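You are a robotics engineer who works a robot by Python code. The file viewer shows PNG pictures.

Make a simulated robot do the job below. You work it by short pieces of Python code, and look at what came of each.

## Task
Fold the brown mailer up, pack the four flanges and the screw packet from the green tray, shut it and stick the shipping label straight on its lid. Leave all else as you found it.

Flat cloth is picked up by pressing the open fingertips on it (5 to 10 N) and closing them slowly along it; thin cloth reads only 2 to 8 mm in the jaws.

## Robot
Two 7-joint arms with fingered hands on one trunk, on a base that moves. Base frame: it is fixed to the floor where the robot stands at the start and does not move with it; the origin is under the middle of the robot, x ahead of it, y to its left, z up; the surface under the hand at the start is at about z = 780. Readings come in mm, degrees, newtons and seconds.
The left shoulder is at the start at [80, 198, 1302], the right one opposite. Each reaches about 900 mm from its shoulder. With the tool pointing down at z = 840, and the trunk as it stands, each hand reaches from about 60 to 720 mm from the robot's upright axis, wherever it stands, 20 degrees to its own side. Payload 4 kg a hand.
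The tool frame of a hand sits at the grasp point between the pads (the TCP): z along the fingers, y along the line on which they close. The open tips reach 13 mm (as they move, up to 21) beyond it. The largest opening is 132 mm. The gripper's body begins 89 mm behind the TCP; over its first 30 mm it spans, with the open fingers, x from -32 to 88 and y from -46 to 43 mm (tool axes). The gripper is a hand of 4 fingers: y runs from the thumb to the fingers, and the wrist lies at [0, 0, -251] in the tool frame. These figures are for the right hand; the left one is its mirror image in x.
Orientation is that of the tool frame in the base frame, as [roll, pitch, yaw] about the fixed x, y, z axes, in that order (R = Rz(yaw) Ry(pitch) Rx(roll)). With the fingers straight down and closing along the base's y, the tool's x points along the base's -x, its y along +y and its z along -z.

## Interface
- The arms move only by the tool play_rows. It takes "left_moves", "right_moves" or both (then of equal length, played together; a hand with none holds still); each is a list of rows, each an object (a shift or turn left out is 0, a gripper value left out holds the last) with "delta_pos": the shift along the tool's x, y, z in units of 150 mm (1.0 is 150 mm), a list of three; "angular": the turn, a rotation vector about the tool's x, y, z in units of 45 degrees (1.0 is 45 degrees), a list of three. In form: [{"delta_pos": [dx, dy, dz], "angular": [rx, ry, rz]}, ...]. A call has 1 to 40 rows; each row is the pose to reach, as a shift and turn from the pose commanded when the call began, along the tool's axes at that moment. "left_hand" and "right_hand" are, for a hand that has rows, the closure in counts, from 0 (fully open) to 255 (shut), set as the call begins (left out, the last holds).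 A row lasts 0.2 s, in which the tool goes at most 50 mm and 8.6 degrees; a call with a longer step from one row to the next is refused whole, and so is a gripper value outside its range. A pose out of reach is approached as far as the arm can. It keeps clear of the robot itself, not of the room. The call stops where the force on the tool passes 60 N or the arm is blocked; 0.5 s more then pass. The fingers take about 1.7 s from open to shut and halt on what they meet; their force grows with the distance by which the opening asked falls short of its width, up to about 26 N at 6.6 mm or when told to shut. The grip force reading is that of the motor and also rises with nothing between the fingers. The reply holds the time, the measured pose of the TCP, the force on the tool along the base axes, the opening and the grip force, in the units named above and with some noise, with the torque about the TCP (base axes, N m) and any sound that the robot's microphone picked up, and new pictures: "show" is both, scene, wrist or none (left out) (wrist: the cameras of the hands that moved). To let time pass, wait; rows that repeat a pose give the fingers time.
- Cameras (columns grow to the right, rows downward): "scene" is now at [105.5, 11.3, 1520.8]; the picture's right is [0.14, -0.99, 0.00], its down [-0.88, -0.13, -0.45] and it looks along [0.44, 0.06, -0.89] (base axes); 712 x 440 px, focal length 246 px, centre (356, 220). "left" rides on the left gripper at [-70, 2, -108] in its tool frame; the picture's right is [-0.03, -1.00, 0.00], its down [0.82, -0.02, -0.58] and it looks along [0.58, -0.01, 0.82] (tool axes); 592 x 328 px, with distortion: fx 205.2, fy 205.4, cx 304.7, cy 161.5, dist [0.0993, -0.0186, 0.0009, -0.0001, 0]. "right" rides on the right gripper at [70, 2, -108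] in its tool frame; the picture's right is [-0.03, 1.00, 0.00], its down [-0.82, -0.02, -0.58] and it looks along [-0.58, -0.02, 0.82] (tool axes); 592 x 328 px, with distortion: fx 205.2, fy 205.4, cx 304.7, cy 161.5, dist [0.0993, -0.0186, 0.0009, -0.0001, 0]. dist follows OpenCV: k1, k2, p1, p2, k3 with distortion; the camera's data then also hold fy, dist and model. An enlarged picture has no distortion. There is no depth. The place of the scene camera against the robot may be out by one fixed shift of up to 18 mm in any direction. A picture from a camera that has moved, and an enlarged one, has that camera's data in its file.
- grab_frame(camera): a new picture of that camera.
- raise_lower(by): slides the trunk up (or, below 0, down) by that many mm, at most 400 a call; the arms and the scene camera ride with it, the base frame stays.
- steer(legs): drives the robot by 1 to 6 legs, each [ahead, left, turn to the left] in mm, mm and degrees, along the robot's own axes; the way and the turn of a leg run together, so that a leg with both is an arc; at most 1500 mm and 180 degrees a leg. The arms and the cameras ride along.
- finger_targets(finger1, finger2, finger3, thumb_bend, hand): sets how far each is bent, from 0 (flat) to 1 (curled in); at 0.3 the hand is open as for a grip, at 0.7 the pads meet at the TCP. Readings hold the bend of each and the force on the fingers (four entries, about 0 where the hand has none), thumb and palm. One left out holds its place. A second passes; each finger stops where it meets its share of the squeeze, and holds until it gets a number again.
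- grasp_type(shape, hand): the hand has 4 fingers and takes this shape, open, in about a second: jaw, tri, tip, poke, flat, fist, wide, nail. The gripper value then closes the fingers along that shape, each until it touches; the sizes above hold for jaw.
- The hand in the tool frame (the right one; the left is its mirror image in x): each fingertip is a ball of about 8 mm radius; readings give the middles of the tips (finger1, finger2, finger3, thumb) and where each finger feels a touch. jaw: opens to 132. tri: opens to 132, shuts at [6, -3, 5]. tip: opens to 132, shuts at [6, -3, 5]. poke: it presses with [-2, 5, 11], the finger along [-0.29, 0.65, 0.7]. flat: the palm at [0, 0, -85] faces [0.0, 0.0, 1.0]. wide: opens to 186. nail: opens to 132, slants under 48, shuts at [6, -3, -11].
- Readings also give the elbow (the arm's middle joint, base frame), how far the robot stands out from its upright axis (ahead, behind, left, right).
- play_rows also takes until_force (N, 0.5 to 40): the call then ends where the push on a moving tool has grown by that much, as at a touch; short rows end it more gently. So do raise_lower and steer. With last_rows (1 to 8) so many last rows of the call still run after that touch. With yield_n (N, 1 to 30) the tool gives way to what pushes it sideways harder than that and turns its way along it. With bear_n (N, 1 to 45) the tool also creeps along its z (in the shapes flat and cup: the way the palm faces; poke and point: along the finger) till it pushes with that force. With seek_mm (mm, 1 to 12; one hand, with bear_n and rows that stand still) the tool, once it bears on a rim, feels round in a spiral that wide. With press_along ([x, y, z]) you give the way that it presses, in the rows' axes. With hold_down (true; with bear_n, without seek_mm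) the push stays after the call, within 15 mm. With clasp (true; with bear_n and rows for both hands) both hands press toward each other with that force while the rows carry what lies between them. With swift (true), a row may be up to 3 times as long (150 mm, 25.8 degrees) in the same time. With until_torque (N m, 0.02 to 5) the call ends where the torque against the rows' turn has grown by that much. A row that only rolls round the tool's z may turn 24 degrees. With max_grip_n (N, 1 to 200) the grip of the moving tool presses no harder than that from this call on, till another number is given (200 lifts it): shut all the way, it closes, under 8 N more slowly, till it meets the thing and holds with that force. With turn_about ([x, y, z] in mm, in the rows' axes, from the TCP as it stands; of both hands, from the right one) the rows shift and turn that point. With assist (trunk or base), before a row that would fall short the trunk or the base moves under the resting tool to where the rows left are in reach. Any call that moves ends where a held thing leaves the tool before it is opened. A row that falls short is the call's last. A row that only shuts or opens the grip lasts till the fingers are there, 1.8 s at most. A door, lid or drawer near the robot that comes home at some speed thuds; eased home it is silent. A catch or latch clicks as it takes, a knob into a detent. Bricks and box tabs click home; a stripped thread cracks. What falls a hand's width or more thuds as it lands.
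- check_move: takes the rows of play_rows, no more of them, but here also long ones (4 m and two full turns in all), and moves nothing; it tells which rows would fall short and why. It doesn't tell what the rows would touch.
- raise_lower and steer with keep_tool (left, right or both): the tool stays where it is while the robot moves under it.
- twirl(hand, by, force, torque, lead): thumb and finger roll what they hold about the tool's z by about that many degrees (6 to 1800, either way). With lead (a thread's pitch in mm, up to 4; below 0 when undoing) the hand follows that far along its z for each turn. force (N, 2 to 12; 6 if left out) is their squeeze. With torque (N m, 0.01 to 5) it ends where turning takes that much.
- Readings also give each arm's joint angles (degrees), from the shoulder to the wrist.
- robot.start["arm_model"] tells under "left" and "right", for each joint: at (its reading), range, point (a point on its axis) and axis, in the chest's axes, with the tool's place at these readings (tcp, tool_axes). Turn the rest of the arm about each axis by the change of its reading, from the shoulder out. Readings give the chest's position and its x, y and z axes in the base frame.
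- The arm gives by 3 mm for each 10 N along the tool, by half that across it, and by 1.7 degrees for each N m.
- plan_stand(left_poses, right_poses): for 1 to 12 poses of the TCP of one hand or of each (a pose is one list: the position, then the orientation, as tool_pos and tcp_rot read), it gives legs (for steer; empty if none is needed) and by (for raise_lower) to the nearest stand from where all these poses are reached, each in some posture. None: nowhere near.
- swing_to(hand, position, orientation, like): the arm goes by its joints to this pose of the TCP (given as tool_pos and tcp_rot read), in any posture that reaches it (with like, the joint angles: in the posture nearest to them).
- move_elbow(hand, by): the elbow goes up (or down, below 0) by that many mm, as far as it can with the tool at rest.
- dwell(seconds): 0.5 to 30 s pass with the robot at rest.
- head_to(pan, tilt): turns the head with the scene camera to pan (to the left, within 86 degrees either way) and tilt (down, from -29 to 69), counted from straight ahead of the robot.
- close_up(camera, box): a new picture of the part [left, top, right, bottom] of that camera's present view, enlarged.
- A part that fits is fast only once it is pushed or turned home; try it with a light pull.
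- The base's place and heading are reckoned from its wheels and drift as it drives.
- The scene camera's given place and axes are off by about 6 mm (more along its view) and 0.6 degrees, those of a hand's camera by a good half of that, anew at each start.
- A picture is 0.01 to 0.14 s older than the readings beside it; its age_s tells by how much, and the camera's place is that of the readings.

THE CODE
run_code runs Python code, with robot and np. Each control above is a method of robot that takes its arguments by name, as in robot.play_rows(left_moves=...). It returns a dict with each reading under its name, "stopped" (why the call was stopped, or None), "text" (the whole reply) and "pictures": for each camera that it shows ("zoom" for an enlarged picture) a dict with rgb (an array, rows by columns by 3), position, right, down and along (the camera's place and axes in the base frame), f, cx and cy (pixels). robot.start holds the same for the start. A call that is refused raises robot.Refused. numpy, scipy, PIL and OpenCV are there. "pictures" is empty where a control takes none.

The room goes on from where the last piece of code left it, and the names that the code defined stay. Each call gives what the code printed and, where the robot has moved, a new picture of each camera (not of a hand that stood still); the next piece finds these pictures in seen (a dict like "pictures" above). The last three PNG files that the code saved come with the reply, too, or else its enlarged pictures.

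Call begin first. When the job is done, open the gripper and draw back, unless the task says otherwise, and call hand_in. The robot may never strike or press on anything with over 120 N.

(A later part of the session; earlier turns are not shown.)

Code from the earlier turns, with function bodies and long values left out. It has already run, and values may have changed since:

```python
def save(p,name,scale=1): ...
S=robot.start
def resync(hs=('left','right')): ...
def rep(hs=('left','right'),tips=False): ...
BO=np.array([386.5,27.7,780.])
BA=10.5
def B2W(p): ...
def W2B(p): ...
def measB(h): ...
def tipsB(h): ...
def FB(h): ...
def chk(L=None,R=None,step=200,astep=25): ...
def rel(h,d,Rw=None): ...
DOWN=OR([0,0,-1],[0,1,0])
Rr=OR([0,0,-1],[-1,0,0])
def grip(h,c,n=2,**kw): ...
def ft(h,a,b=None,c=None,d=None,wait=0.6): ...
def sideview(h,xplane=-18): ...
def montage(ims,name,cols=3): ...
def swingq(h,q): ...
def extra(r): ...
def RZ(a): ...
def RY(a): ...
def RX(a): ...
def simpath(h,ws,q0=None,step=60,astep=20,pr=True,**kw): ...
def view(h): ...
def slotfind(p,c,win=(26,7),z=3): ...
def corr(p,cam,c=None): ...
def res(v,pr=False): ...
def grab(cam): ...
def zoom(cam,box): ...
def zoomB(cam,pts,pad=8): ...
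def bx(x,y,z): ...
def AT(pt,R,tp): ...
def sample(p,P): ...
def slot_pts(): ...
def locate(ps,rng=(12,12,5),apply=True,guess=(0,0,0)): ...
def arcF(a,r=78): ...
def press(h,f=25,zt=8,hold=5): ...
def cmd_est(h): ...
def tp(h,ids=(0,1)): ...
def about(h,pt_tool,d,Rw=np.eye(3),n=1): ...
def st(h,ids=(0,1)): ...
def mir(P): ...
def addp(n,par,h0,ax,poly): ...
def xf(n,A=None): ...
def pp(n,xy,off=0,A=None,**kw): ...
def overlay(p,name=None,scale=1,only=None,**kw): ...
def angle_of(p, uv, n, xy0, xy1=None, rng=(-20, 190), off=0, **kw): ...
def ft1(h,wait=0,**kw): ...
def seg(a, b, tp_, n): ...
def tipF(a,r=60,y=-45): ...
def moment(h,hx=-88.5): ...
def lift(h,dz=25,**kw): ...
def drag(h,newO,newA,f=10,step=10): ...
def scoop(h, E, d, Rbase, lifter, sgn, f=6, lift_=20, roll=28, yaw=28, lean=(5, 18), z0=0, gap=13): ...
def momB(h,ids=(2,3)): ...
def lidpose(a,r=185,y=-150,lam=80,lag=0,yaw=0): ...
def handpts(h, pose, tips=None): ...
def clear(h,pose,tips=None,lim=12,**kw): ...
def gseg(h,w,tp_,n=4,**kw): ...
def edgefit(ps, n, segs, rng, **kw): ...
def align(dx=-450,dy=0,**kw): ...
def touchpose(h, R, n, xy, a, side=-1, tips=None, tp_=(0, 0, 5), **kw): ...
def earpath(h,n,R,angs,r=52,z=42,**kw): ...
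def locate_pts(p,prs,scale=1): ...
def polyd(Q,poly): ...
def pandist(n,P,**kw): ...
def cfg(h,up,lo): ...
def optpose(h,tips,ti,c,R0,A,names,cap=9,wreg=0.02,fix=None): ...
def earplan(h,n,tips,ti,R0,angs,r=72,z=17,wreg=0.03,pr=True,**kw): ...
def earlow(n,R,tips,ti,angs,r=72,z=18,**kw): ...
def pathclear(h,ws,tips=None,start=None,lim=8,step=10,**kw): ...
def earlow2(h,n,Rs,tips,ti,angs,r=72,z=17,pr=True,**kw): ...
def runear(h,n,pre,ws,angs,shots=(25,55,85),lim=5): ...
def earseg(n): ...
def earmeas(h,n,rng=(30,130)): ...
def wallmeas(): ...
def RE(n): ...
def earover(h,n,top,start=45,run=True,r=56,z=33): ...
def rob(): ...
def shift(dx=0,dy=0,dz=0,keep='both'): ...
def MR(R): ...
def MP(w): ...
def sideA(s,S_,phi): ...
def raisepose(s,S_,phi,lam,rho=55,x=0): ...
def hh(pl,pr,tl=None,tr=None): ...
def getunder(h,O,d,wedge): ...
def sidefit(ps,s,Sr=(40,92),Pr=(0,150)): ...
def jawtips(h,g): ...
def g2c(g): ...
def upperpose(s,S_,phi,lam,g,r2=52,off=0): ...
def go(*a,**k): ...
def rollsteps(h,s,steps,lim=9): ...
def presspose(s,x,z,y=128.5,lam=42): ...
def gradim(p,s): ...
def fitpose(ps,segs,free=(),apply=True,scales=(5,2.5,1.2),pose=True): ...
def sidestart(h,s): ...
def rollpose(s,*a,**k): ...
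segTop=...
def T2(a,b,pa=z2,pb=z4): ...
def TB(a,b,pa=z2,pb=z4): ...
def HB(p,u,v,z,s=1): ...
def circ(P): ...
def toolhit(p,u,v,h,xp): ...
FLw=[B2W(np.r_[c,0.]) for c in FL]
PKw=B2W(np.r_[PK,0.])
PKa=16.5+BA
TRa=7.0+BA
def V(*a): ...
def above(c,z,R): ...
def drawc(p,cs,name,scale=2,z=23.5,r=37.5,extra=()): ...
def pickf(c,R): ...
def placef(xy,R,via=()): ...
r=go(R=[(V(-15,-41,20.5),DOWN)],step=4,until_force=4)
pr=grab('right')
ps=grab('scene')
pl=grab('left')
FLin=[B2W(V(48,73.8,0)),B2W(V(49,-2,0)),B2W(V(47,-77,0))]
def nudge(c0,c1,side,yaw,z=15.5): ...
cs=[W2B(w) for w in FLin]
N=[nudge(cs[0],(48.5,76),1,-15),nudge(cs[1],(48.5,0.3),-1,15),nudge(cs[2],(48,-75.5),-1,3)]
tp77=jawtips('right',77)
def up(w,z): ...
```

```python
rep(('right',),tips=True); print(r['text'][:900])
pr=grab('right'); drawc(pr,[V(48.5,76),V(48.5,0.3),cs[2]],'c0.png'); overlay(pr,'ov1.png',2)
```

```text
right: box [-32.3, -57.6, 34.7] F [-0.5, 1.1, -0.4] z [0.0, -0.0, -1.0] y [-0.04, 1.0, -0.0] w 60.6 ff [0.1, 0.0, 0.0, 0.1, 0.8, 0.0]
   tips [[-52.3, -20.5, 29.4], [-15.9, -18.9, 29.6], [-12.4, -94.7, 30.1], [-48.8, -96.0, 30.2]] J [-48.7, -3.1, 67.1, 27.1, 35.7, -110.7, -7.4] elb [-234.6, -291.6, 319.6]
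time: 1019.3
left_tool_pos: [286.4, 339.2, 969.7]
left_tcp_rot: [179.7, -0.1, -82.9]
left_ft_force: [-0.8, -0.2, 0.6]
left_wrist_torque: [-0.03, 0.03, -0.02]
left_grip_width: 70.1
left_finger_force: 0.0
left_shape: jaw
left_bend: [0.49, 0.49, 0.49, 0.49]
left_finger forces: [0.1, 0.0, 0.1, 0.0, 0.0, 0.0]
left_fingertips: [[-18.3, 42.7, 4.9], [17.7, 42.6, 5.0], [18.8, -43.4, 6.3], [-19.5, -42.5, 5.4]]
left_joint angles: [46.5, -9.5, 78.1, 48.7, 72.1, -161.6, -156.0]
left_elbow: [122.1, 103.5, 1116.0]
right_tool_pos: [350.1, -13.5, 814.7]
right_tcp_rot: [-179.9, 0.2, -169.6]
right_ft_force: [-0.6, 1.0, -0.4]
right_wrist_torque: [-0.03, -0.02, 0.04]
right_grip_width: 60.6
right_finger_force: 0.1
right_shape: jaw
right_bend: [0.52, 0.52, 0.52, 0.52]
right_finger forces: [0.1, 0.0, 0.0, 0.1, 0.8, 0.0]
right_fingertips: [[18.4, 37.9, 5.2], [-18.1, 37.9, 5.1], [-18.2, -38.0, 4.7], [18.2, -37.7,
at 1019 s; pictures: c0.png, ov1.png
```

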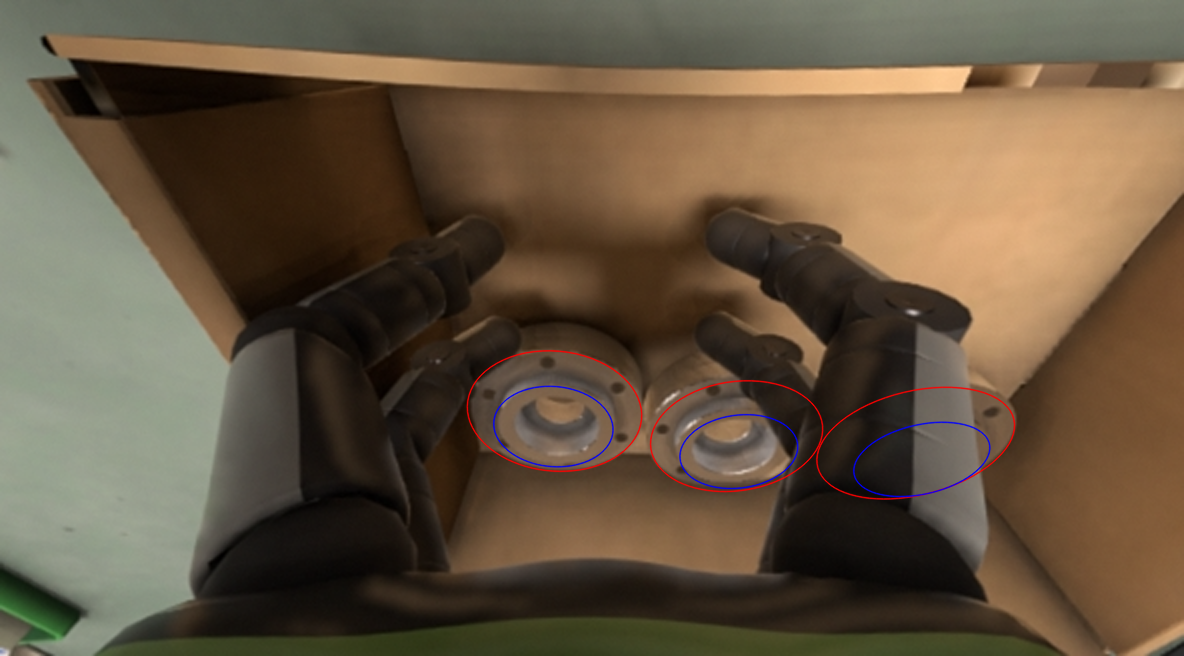

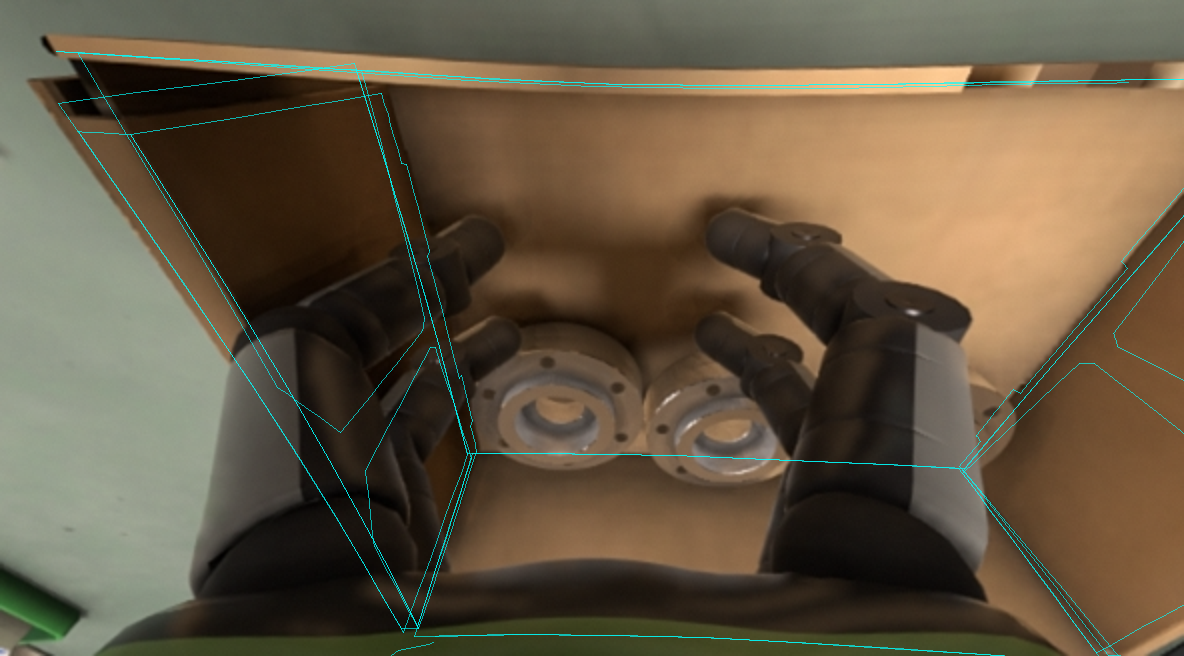

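```python
resync()
Rn=RZ(-3)@DOWN
go(R=[(V(-33,-52,40),Rn)],quiet=True); resync()
r=go(R=[(V(-33,-52,20.5),Rn)],step=5,until_force=3); assert not r['stopped']
r=go(R=[(V(-13.5,-49,20.5),Rn)],step=3,until_force=3); print(tipsB('right'))
go(R=[(V(-22,-45,21),Rn),(V(-22,-40,50),Rn)],step=10,quiet=True)
go(R=[(V(-20,0,130),DOWN)],step=20,quiet=True)
go(R=[(V(-20,0,130),DOWN)],rh=40,hold=3,quiet=True)
pr=grab('right'); drawc(pr,[V(48.5,76),V(48.5,0.3),V(48,-75.5)],'c0.png'); overlay(pr,'ov1.png',2)
```

```text
right: box [-32.7, -50.0, 20.4] F [-0.1, -0.3, -0.3] z [-0.0, -0.0, -1.0] y [0.05, 1.0, -0.0] w 60.8 ff [0.0, 0.0, 0.1, 0.0, 0.0, 0.0]
right: box [-14.8, -49.3, 20.9] F [-1.5, -0.2, 0.2] z [0.0, 0.0, -1.0] y [0.05, 1.0, 0.0] w 60.8 ff [0.1, 0.8, 0.5, 0.1, 0.0, 0.1]
[[-31.3 -10.5  15.8]
 [  5.2 -12.3  15.9]
 [  0.8 -89.1  15.7]
 [-34.9 -86.   16.3]]
at 1028 s; pictures: scene, right, c0.png, ov1.png
```

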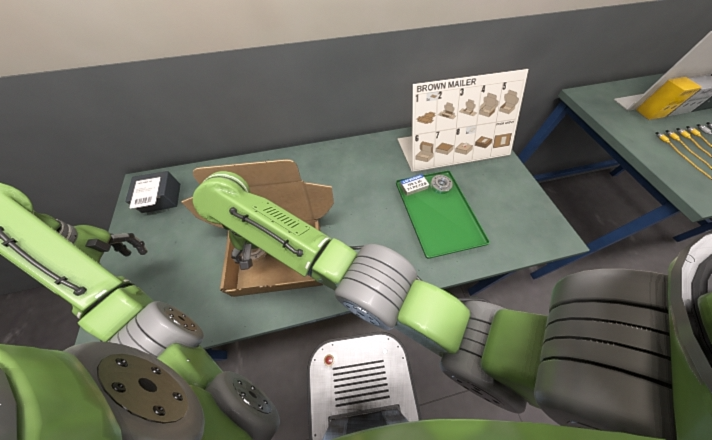

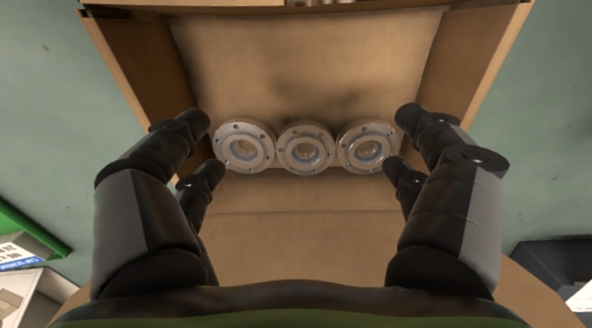

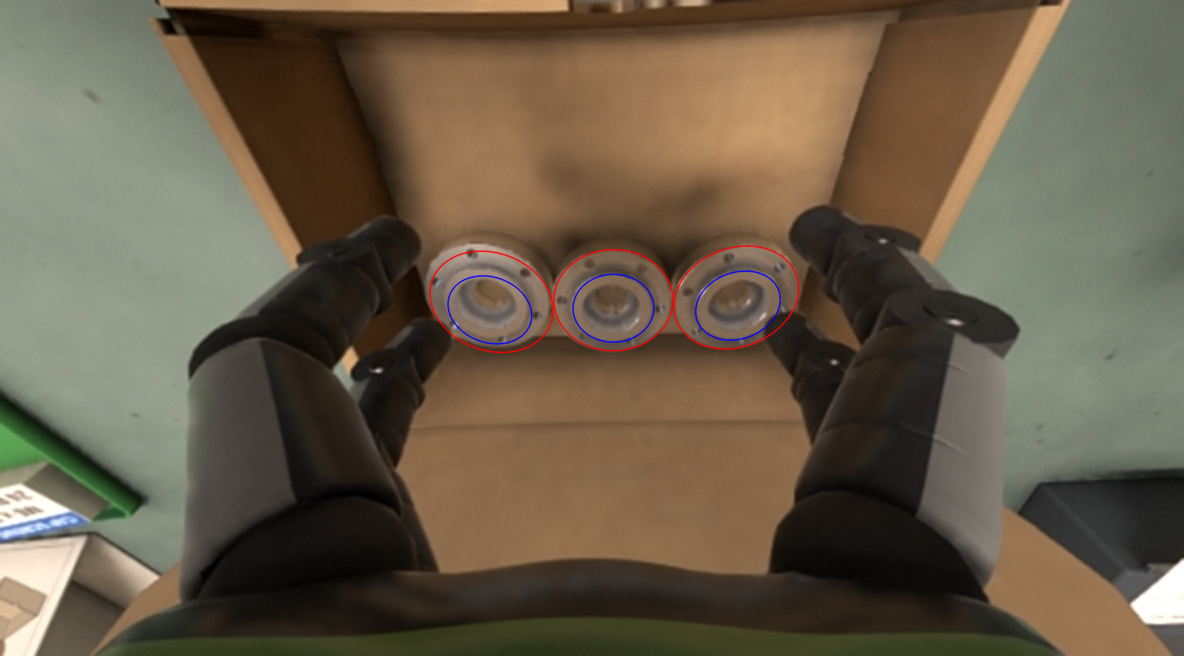

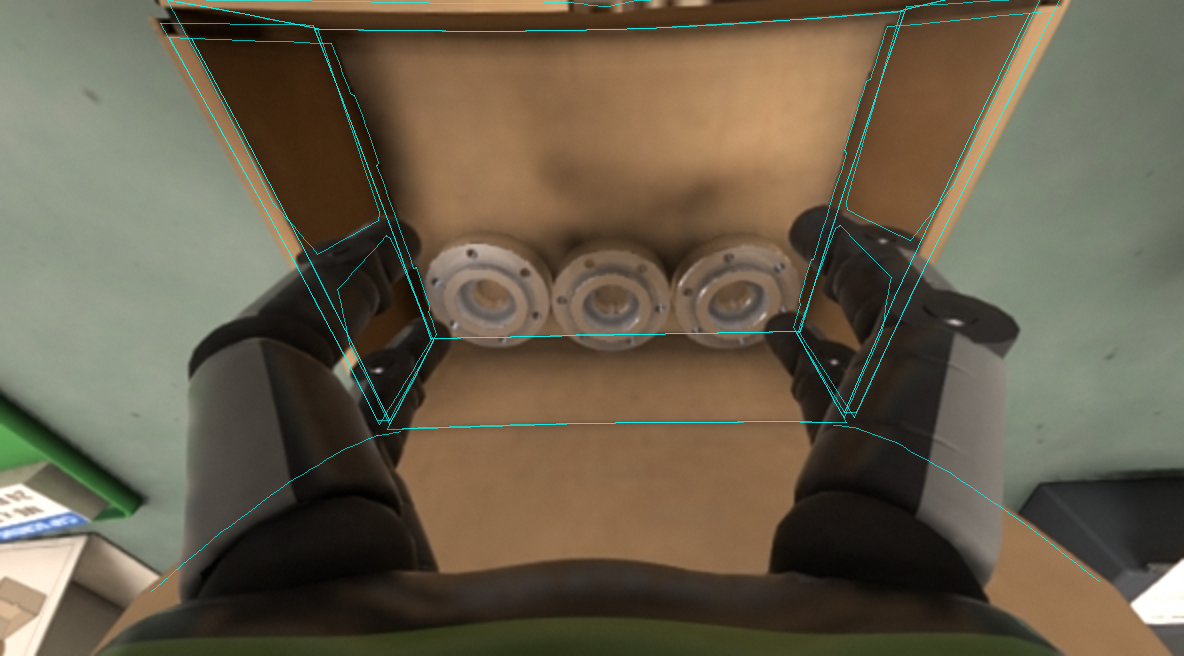

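```python
resync()
c=W2B(FLw[3])+V(1,-1,0); R4=RZ(TRa-BA+180)@Rr; ax=RZ(TRa-BA)@V(1,0,0)
ws=[(V(-10,-200,130),DOWN),(V(20,-380,130),RZ(-30)@DOWN),above(c-60*ax,110,R4),above(c-3*ax,90,R4),above(c-3*ax,50,R4)]
print(c); simpath('right',ws+[above(c,22,R4)]); chk(R=ws+[above(c,22,R4)])
go(R=ws[:3],rh=103,step=40); resync()
```

```text
[ 227.  -591.8    0. ]
   right [-10.0, -200.0, 130.0] err 0.0 [ -32.  -30.   93.   41.   48. -132.   -9.]
   right [20.0, -380.0, 130.0] err 0.0 [  -4.  -38.   93.   51.   51. -135.   -5.]
   right [167.4, -598.0, 110.0] err 0.0 [  21.   21.   55.   20.   40. -118.   13.]
   right [224.1, -592.1, 90.0] err 0.0 [  19.   44.   28.   15.   34. -106.   10.]
   right [224.1, -592.1, 50.0] err 0.0 [ 19.  49.  17.  16.  30. -98.   6.]
   right [227.0, -591.8, 22.0] err 0.0 [ 19.  61.  -4.  17.  26. -89.   2.]
every row is in reach
right fingertips at the last pose, as now bent (base frame): [[736.0, -474.0, 795.0], [745.0, -509.0, 794.0], [622.0, -539.0, 795.0], [614.0, -504.0, 795.0]]
right: box [164.5, -597.6, 108.2] F [0.1, -0.6, -0.4] z [-0.0, 0.01, -1.0] y [1.0, 0.09, 0.0] w 78.2 ff [0.0, 0.0, 0.0, 0.1, 0.1, 0.1]
at 1032 s; pictures: scene, right
```

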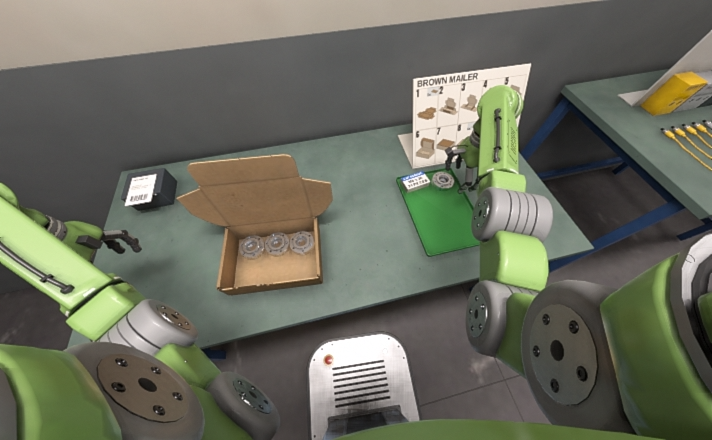

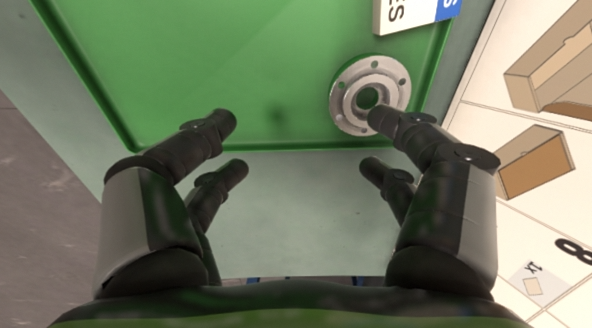

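```python
ps=grab('scene'); zc=zoom('scene',[390,55,550,185]); save(zc,'zc.png',2)
```

```text
at 1032 s; pictures: zc.png
```

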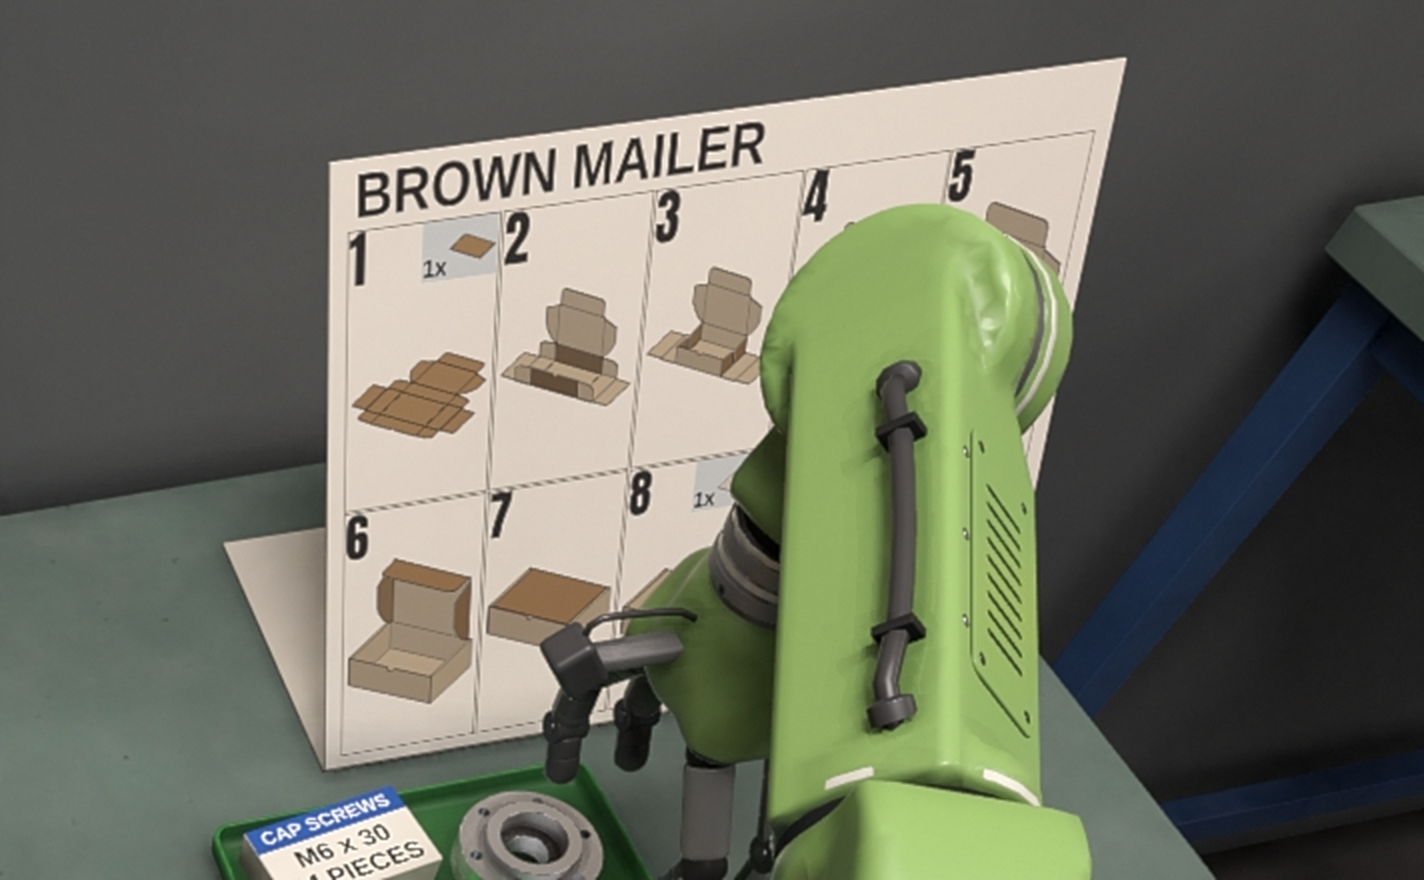

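```python
b=HB(zc,325,771,1,2); bk=HB(zc,223,543,1,2); print(b,bk)
for z in (200,250,280,300,320):
    t=HB(zc,329,162,z,2); print(z,t.round(0),((t-b)@ax).round(0),((t-b)@V(-ax[1],ax[0],0)).round(0))
print('flange to card foot',(b-c)@ax)
go(R=ws[3:],step=15); 
zz=zoom('right',[220,50,400,200]); drawc(zz,[c],'c1.png')
```

```text
[ 309.4 -503.     1. ] [ 499.6 -485.1    1. ]
200 [ 562. -528.  200.] 248.0 -51.0
250 [ 479. -497.  250.] 169.0 -12.0
280 [ 430. -479.  280.] 122.0 11.0
300 [ 397. -467.  300.] 90.0 27.0
320 [ 364. -455.  320.] 59.0 42.0
flange to card foot 91.0477844716629
right: box [225.9, -592.3, 50.3] F [1.1, 0.5, -0.1] z [-0.0, -0.0, -1.0] y [0.99, 0.11, -0.0] w 78.2 ff [0.0, 0.1, 0.0, 0.0, 0.0, 0.0]
at 1035 s; pictures: scene, right, c1.png
```

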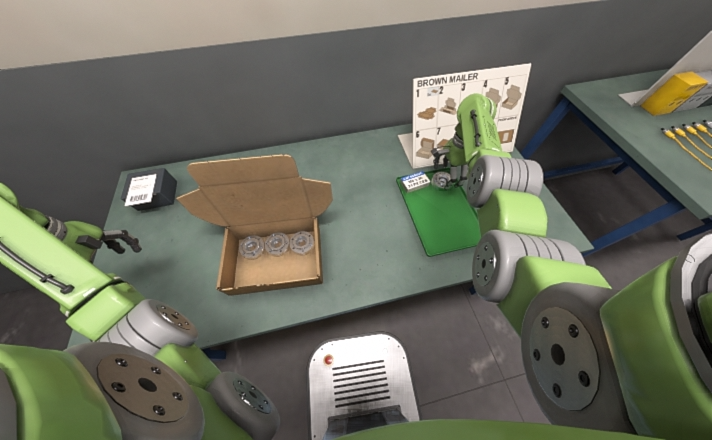

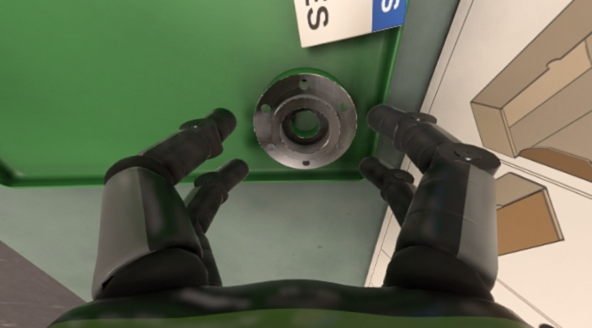

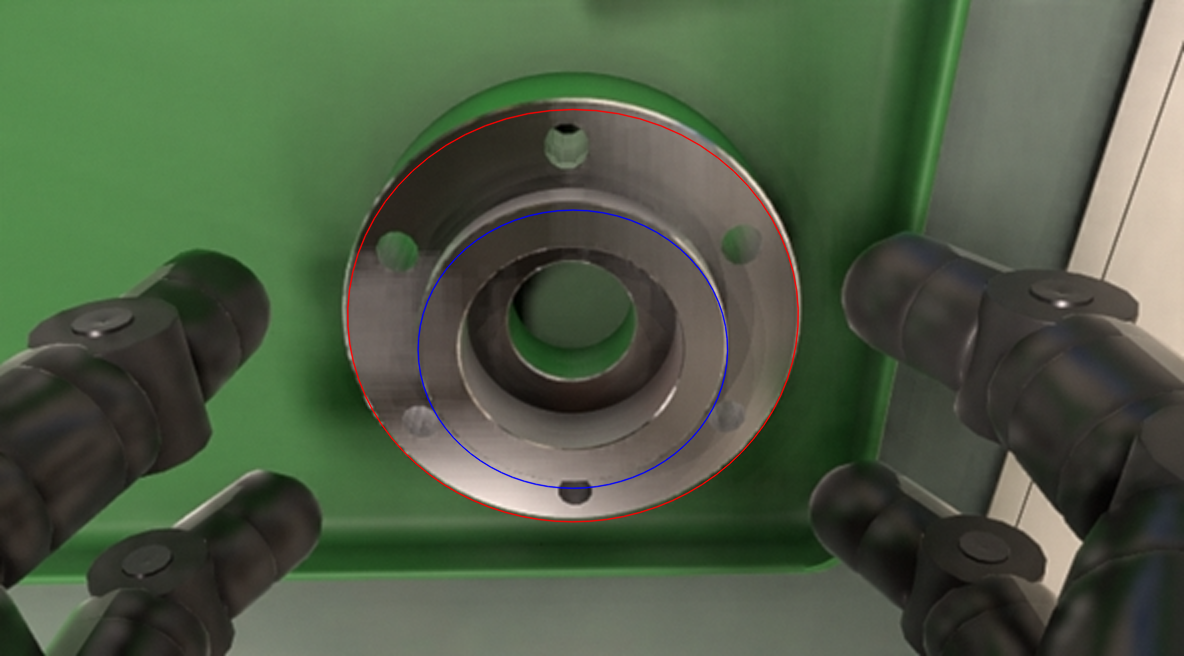

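```python
c=c+V(-0.3,1,0); resync()
go(R=[above(c-3.5*ax,42,R4)],quiet=True); resync()
r=go(R=[above(c-3.5*ax,22.5,R4)],step=6,until_force=3); assert not r['stopped']
go(R=[above(c-1.5*ax,22.5,R4)],quiet=True)
grip('right',255,n=4)
go(R=[rel('right',V(-3,0,25))],step=6,hold=3)
print('load',S.get('right_mean force'))
assert 52<S['right_grip_width']<66 and S['right_mean force'][2]<-1.2
go(R=[above(c-20*ax,90,R4),above(c-80*ax,125,R4)],step=20,quiet=True)
via=[(V(40,-430,125),RZ(-30)@DOWN),(V(0,-250,125),DOWN)]
go(R=via+[(V(-27,55,125),DOWN)],step=30); resync()
go(R=[(V(-27,55,100),DOWN)],step=15,quiet=True)
pr=grab('right'); overlay(pr,'ov1.png',2)
```

```text
right: box [222.7, -591.1, 22.1] F [-0.2, 0.8, 0.1] z [0.0, -0.0, -1.0] y [1.0, 0.1, 0.0] w 78.2 ff [0.0, 0.0, 0.0, 0.1, 0.1, 0.0]
right: box [223.2, -592.3, 48.2] F [0.0, -0.6, -2.3] z [0.01, -0.0, -1.0] y [1.0, 0.1, 0.01] w 59.7 ff [23.4, 23.9, 22.5, 0.1, 23.8, 0.1]
load [-0.17, 0.15, -1.78]
right: box [-27.1, 55.5, 121.9] F [-0.4, -0.5, -1.3] z [0.01, -0.0, -1.0] y [0.0, 1.0, -0.0] w 60.0 ff [24.4, 25.0, 24.0, 0.0, 24.3, 0.0]
at 1051 s; pictures: scene, right, ov1.png
```

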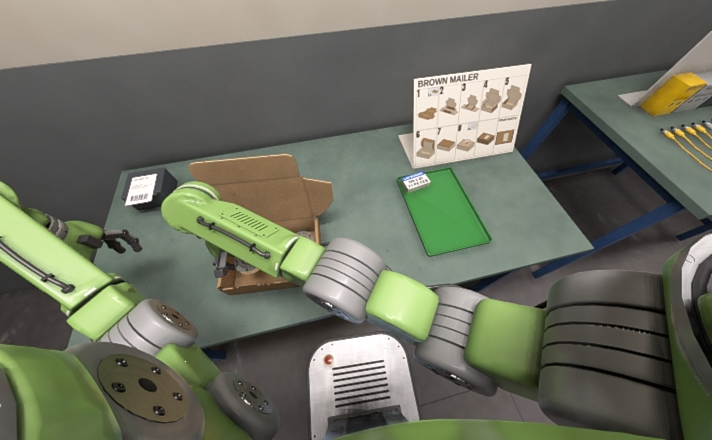

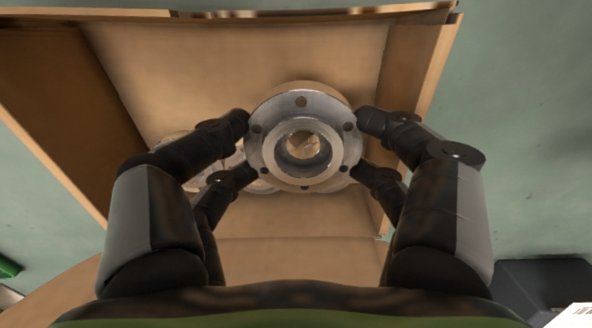

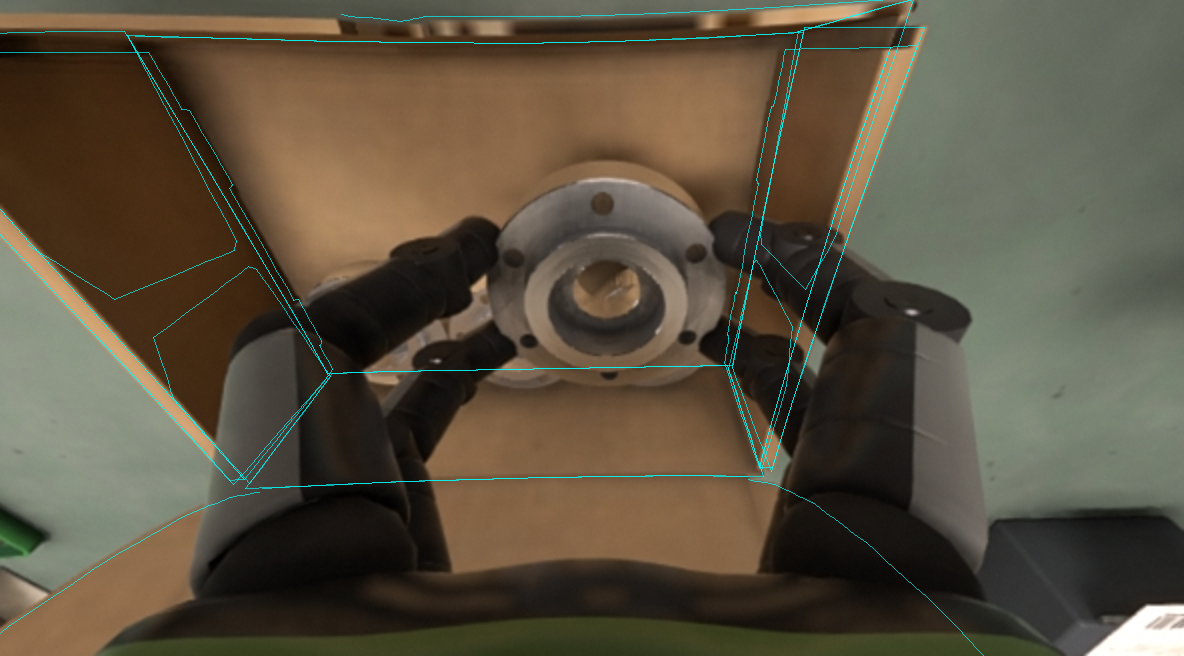

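```python
resync(); go(R=[(V(-27,48,60),DOWN)],step=15,quiet=True)
resync(); r=go(R=[(V(-27,48,16),DOWN)],step=5,until_force=3.5)
assert measB('right')[0][2]<24
grip('right',120,n=3); rep(('right',)); resync()
go(R=[(V(-27,47,110),DOWN)],step=15,quiet=True)
pr=grab('right'); drawc(pr,[V(48,75),V(48.5,-1.5),V(-27,48)],'c0.png')
```

```text
>> touch row 9 (
right: box [-27.8, 47.5, 22.3] F [0.1, 0.2, -2.0] z [-0.01, 0.0, -1.0] y [0.0, 1.0, 0.0] w 59.8 ff [24.9, 26.7, 25.8, 0.0, 26.7, 0.0]
right: box [-27.8, 47.8, 22.3] F [0.3, -0.5, -0.1] z [-0.01, 0.0, -1.0] y [0.0, 1.0, 0.0] w 69.9 ff [0.0, 0.1, 0.1, 0.0, 0.0, 0.0]
at 1058 s; pictures: scene, right, c0.png
```

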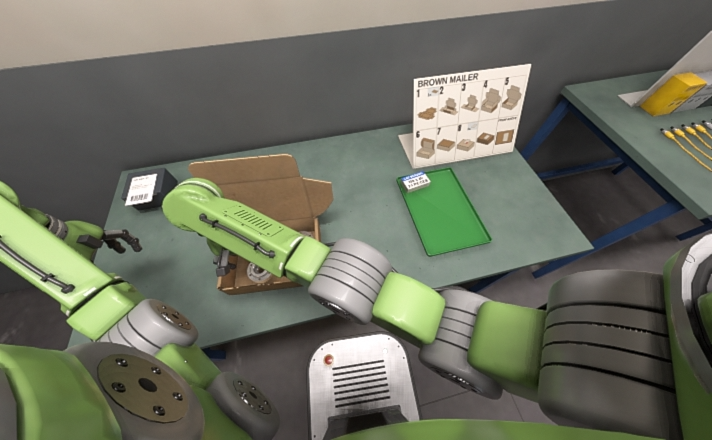

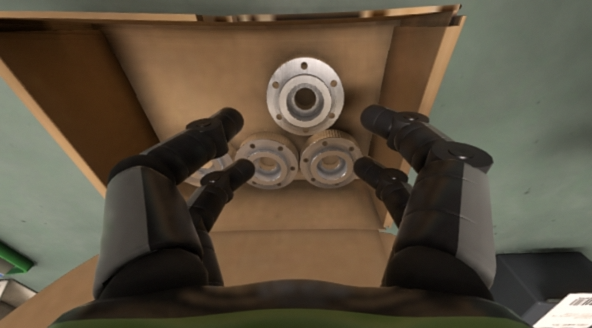

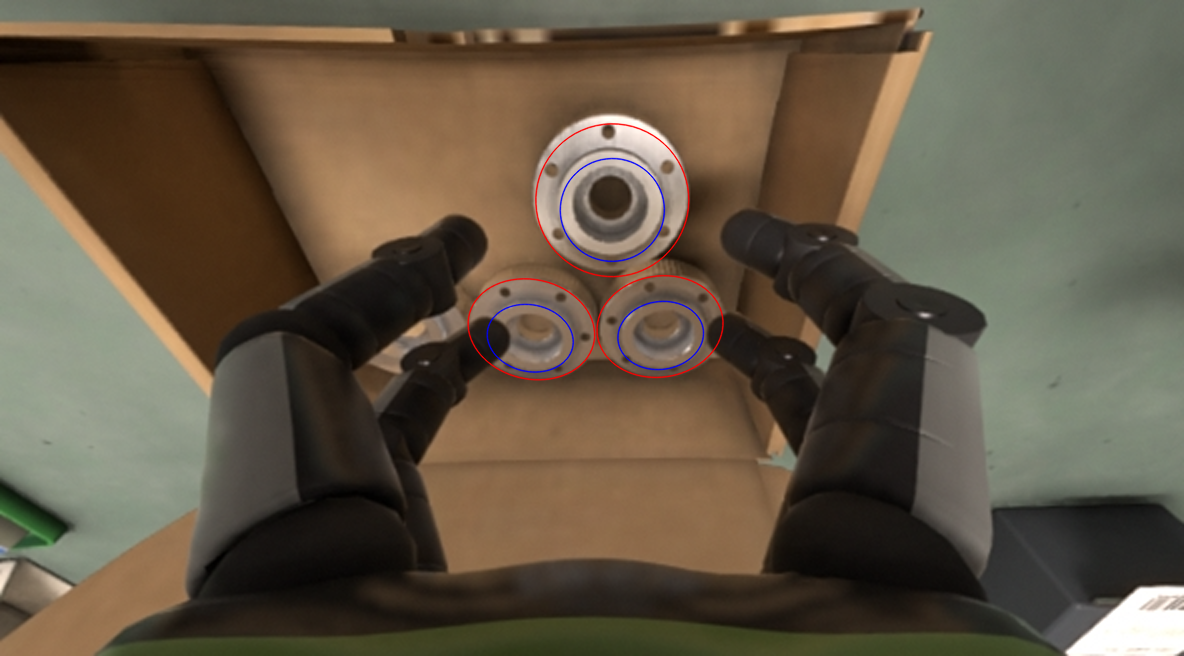

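```python
resync(); go(R=[(V(-29.5,47,50),DOWN)],step=15,quiet=True); resync()
r=go(R=[(V(-29.5,47,22),DOWN)],step=6,until_force=3); assert not r['stopped']
grip('right',255,n=4)
go(R=[rel('right',V(0,0,3))],quiet=True)
r=go(R=[(V(-21.5,49.5,25),DOWN)],step=2,until_force=2.5)
p=measB('right')[0]; resync()
r=go(R=[(V(p[0]-0.3,p[1],17),DOWN)],step=3,until_force=3)
grip('right',122,n=3); resync()
go(R=[(V(-24,47,120),DOWN)],step=15,quiet=True)
pr=grab('right'); drawc(pr,[V(48,75),V(48.5,-1.5),V(-22,49)],'c0.png')
c=W2B(PKw); RP=RZ(PKa-BA)@DOWN
ws=[(V(-10,-200,130),DOWN),(V(60,-400,130),DOWN),above(c+V(-20,0,0),100,RP),above(c,60,RP)]
simpath('right',ws+[above(c,25,RP)])
go(R=ws[:3],rh=g2c(116),step=40); resync()
go(R=ws[3:],step=15)
def pkpts(c,a,z=27.3): 
    R=RZ(a); return [V(c[0],c[1],z)+R@V(sx*28,sy*45,0) for sx,sy in [(-1,-1),(-1,1),(1,1),(1,-1),(-1,-1)]]
zz=zoom('right',[180,40,430,210]); drawc(zz,[],'c1.png',extra=[pkpts(c,PKa-BA)])
```

```text
right: box [-30.7, 47.9, 20.7] F [-0.2, -0.1, -0.9] z [0.0, -0.0, -1.0] y [-0.0, 1.0, -0.0] w 69.9 ff [0.0, 0.1, 0.0, 0.0, 0.0, 0.0]
right: box [-22.6, 49.7, 24.5] F [0.1, -0.3, -1.0] z [0.0, -0.0, -1.0] y [-0.0, 1.0, -0.0] w 58.9 ff [23.7, 24.2, 23.5, 0.1, 23.9, 0.1]
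  >> touch row 3 (
right: box [-22.3, 50.2, 20.2] F [-0.2, 0.3, -0.2] z [0.0, -0.0, -1.0] y [-0.0, 1.0, -0.0] w 58.9 ff [23.8, 24.4, 24.3, 0.0, 24.1, 0.0]
   right [-10.0, -200.0, 130.0] err 0.0 [ -32.  -29.   93.   44.   52. -138.   -5.]
   right [60.0, -400.0, 130.0] err 0.0 [  -1.  -24.   86.   48.   56. -142.  -33.]
   right [214.6, -488.2, 100.0] err 0.0 [   9.   28.   41.   30.   43. -123.  -71.]
   right [234.6, -488.2, 60.0] err 0.0 [   9.   38.   27.   26.   36. -112.  -77.]
   right [234.6, -488.2, 25.0] err 0.0 [   9.   41.   20.   25.   33. -104.  -81.]
  (resync right 5.3 0.7 )
right: box [214.1, -489.4, 94.9] F [-0.9, 0.0, 0.0] z [-0.01, 0.0, -1.0] y [-0.26, 0.97, 0.0] w 98.2 ff [0.0, 0.0, 0.1, 0.0, 0.0, 0.1]
right: box [233.4, -489.5, 61.7] F [-0.0, -0.3, -0.4] z [0.0, 0.01, -1.0] y [-0.27, 0.96, 0.01] w 98.2 ff [0.0, 0.1, 0.0, 0.0, 0.1, 0.0]
at 1076 s; pictures: scene, right, c0.png, c1.png
```

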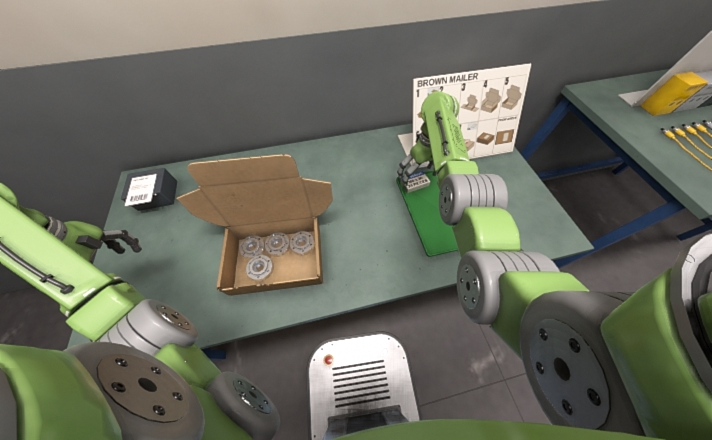

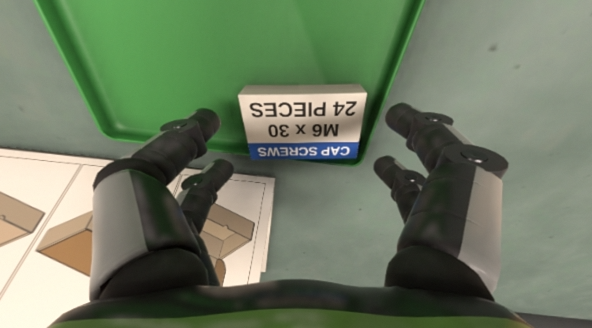

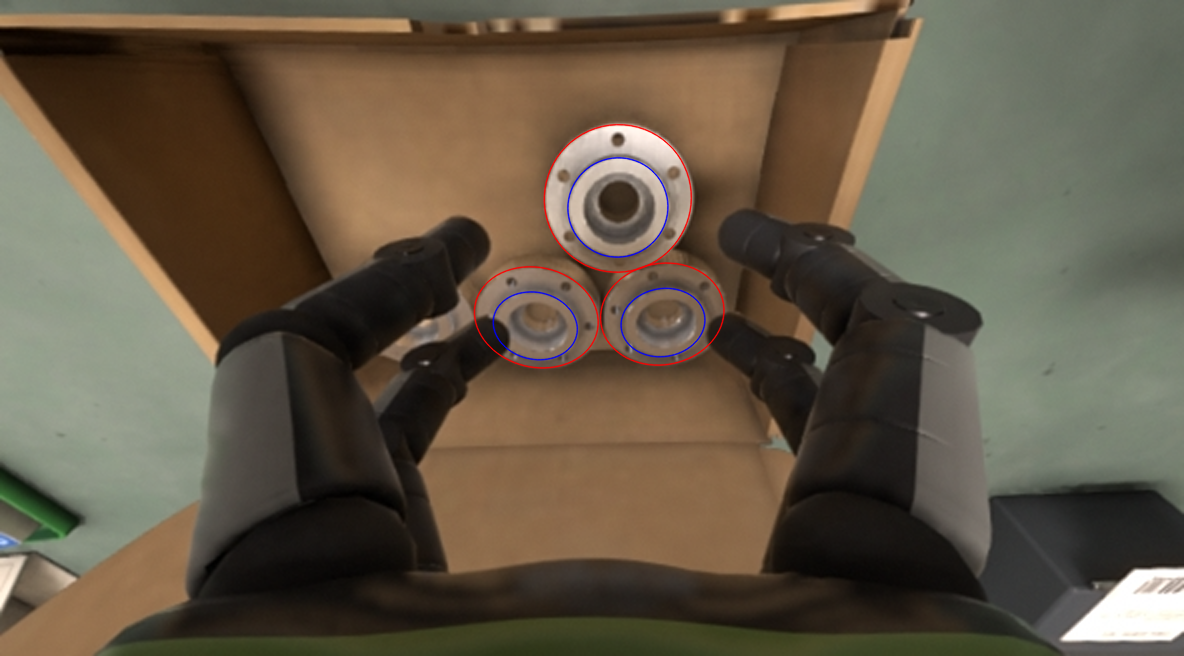

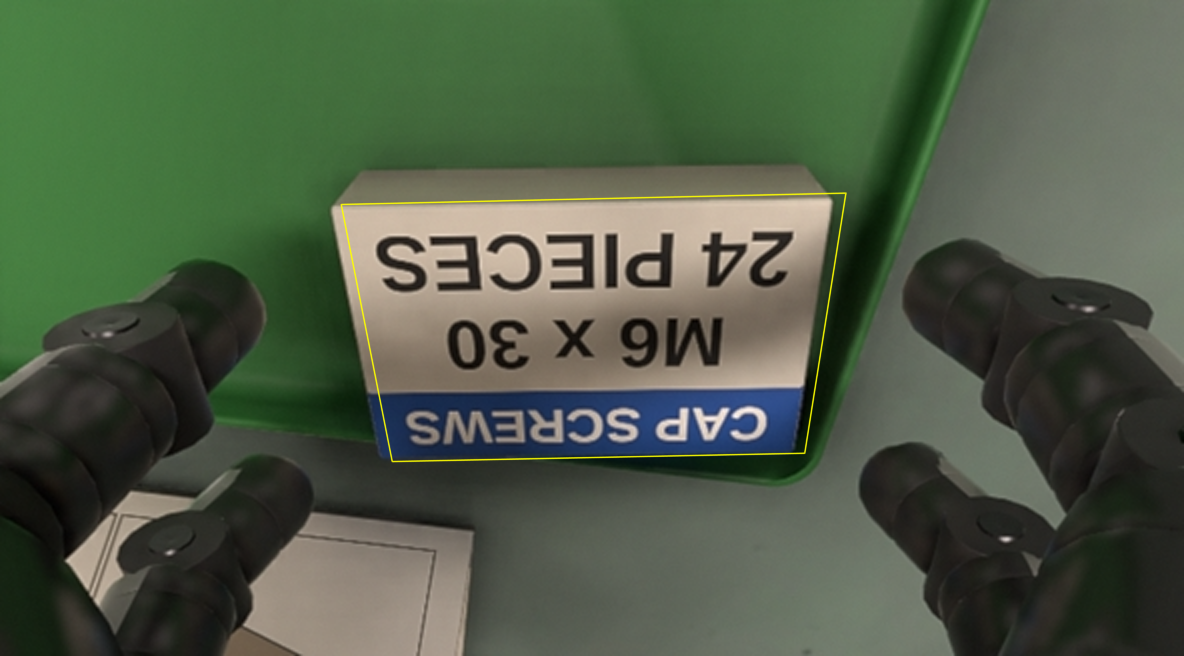

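```python
P=np.array([HB(zz,u,v,27.3,2) for u,v in [(332,207),(832,197),(796,454),(381,459)]]); print(P.round(1))
c=P.mean(0); a=np.degrees(np.arctan2(-((P[1]-P[0])+(P[2]-P[3]))[0],((P[1]-P[0])+(P[2]-P[3]))[1])); print(c,a)
RP=RZ(a)@DOWN; ey=RZ(a)@V(0,1,0); ex=RZ(a)@V(1,0,0)
print('rim',[((HB(zz,u,v,16,2)-c)@np.c_[ex,ey]).round(1) for u,v in [(930,120),(880,260),(830,410)]])
resync(); go(R=[above(c-1*ey,48,RP)],quiet=True); resync()
r=go(R=[above(c-1*ey,30,RP)],step=4,until_force=3); print(tipsB('right'))
assert not r['stopped']
r=go(R=[above(c-17*ey,30,RP)],step=3,until_force=4)
go(R=[above(c-13*ey,30,RP)],quiet=True)
zz=zoom('right',[180,40,430,230]); drawc(zz,[],'c1.png',extra=[pkpts(c-13*ey,a)])
```

```text
[[ 220.4 -540.5   27.3]
 [ 196.9 -454.2   27.3]
 [ 250.4 -439.    27.3]
 [ 273.5 -526.5   27.3]]
[ 235.3 -490.    27.3] 15.01894605969877
rim [array([-38. ,  63.6]), array([-11.5,  59.5]), array([23.6, 54.9])]
right: box [236.1, -491.5, 30.1] F [0.8, 0.8, 0.2] z [0.0, -0.0, -1.0] y [-0.26, 0.97, -0.0] w 98.2 ff [0.1, 0.5, 0.0, 0.1, 0.0, 0.1]
[[ 203.9 -440.2   23.7]
 [ 239.1 -431.7   24.9]
 [ 268.6 -543.6   25.1]
 [ 233.4 -550.9   24.6]]
right: box [238.4, -507.0, 29.6] F [-1.2, -0.0, 0.6] z [0.0, -0.0, -1.0] y [-0.26, 0.97, -0.0] w 99.7 ff [0.7, 0.0, 0.0, 0.1, 0.1, 0.0]
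at 1080 s; pictures: scene, right, c1.png
```

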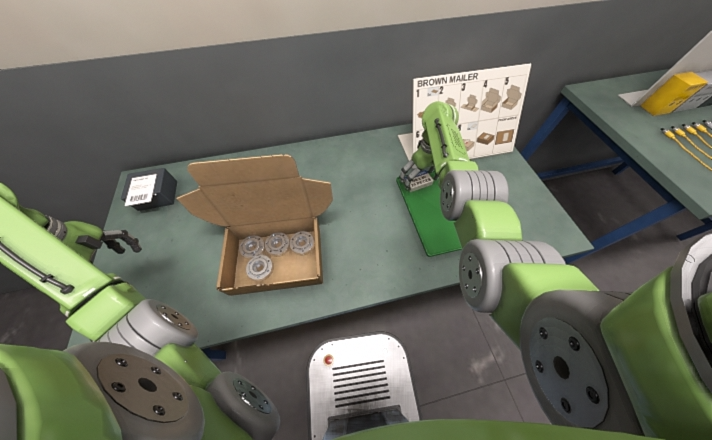

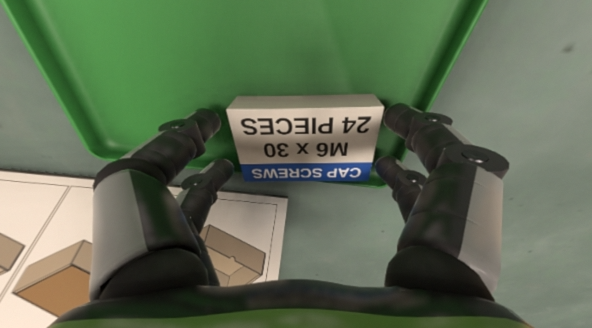

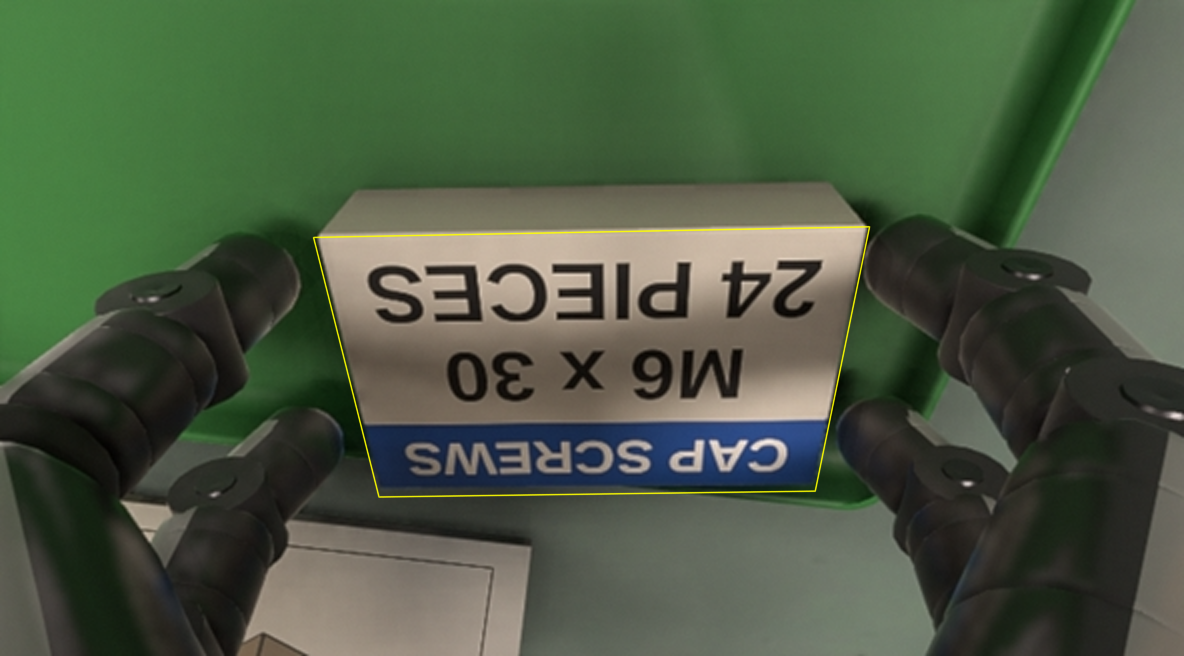

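```python
resync()
r=go(R=[above(c-14*ey-1*ex,26,RP)],step=2,until_force=3); assert not r['stopped']
grip('right',255,n=4,max_grip_n=14)
go(R=[rel('right',V(-3,0,25))],step=6,hold=3)
print('load',S.get('right_mean force'))
p,R=measB('right')
zz=zoom('right',[180,40,430,230]); drawc(zz,[],'c1.png',extra=[pkpts(p,a,p[2]+1.3)])
```

```text
right: box [236.1, -503.7, 25.8] F [-0.2, -0.5, -1.2] z [0.0, -0.0, -1.0] y [-0.26, 0.97, -0.0] w 99.6 ff [0.0, 0.1, 0.1, 0.0, 0.0, 0.1]
right: box [233.0, -505.5, 52.4] F [-1.1, 0.1, -2.3] z [-0.0, 0.0, -1.0] y [-0.26, 0.97, 0.0] w 83.9 ff [11.0, 12.6, 12.6, 0.1, 11.1, 0.1]
load [0.03, 0.15, -1.85]
at 1085 s; pictures: scene, right, c1.png
```

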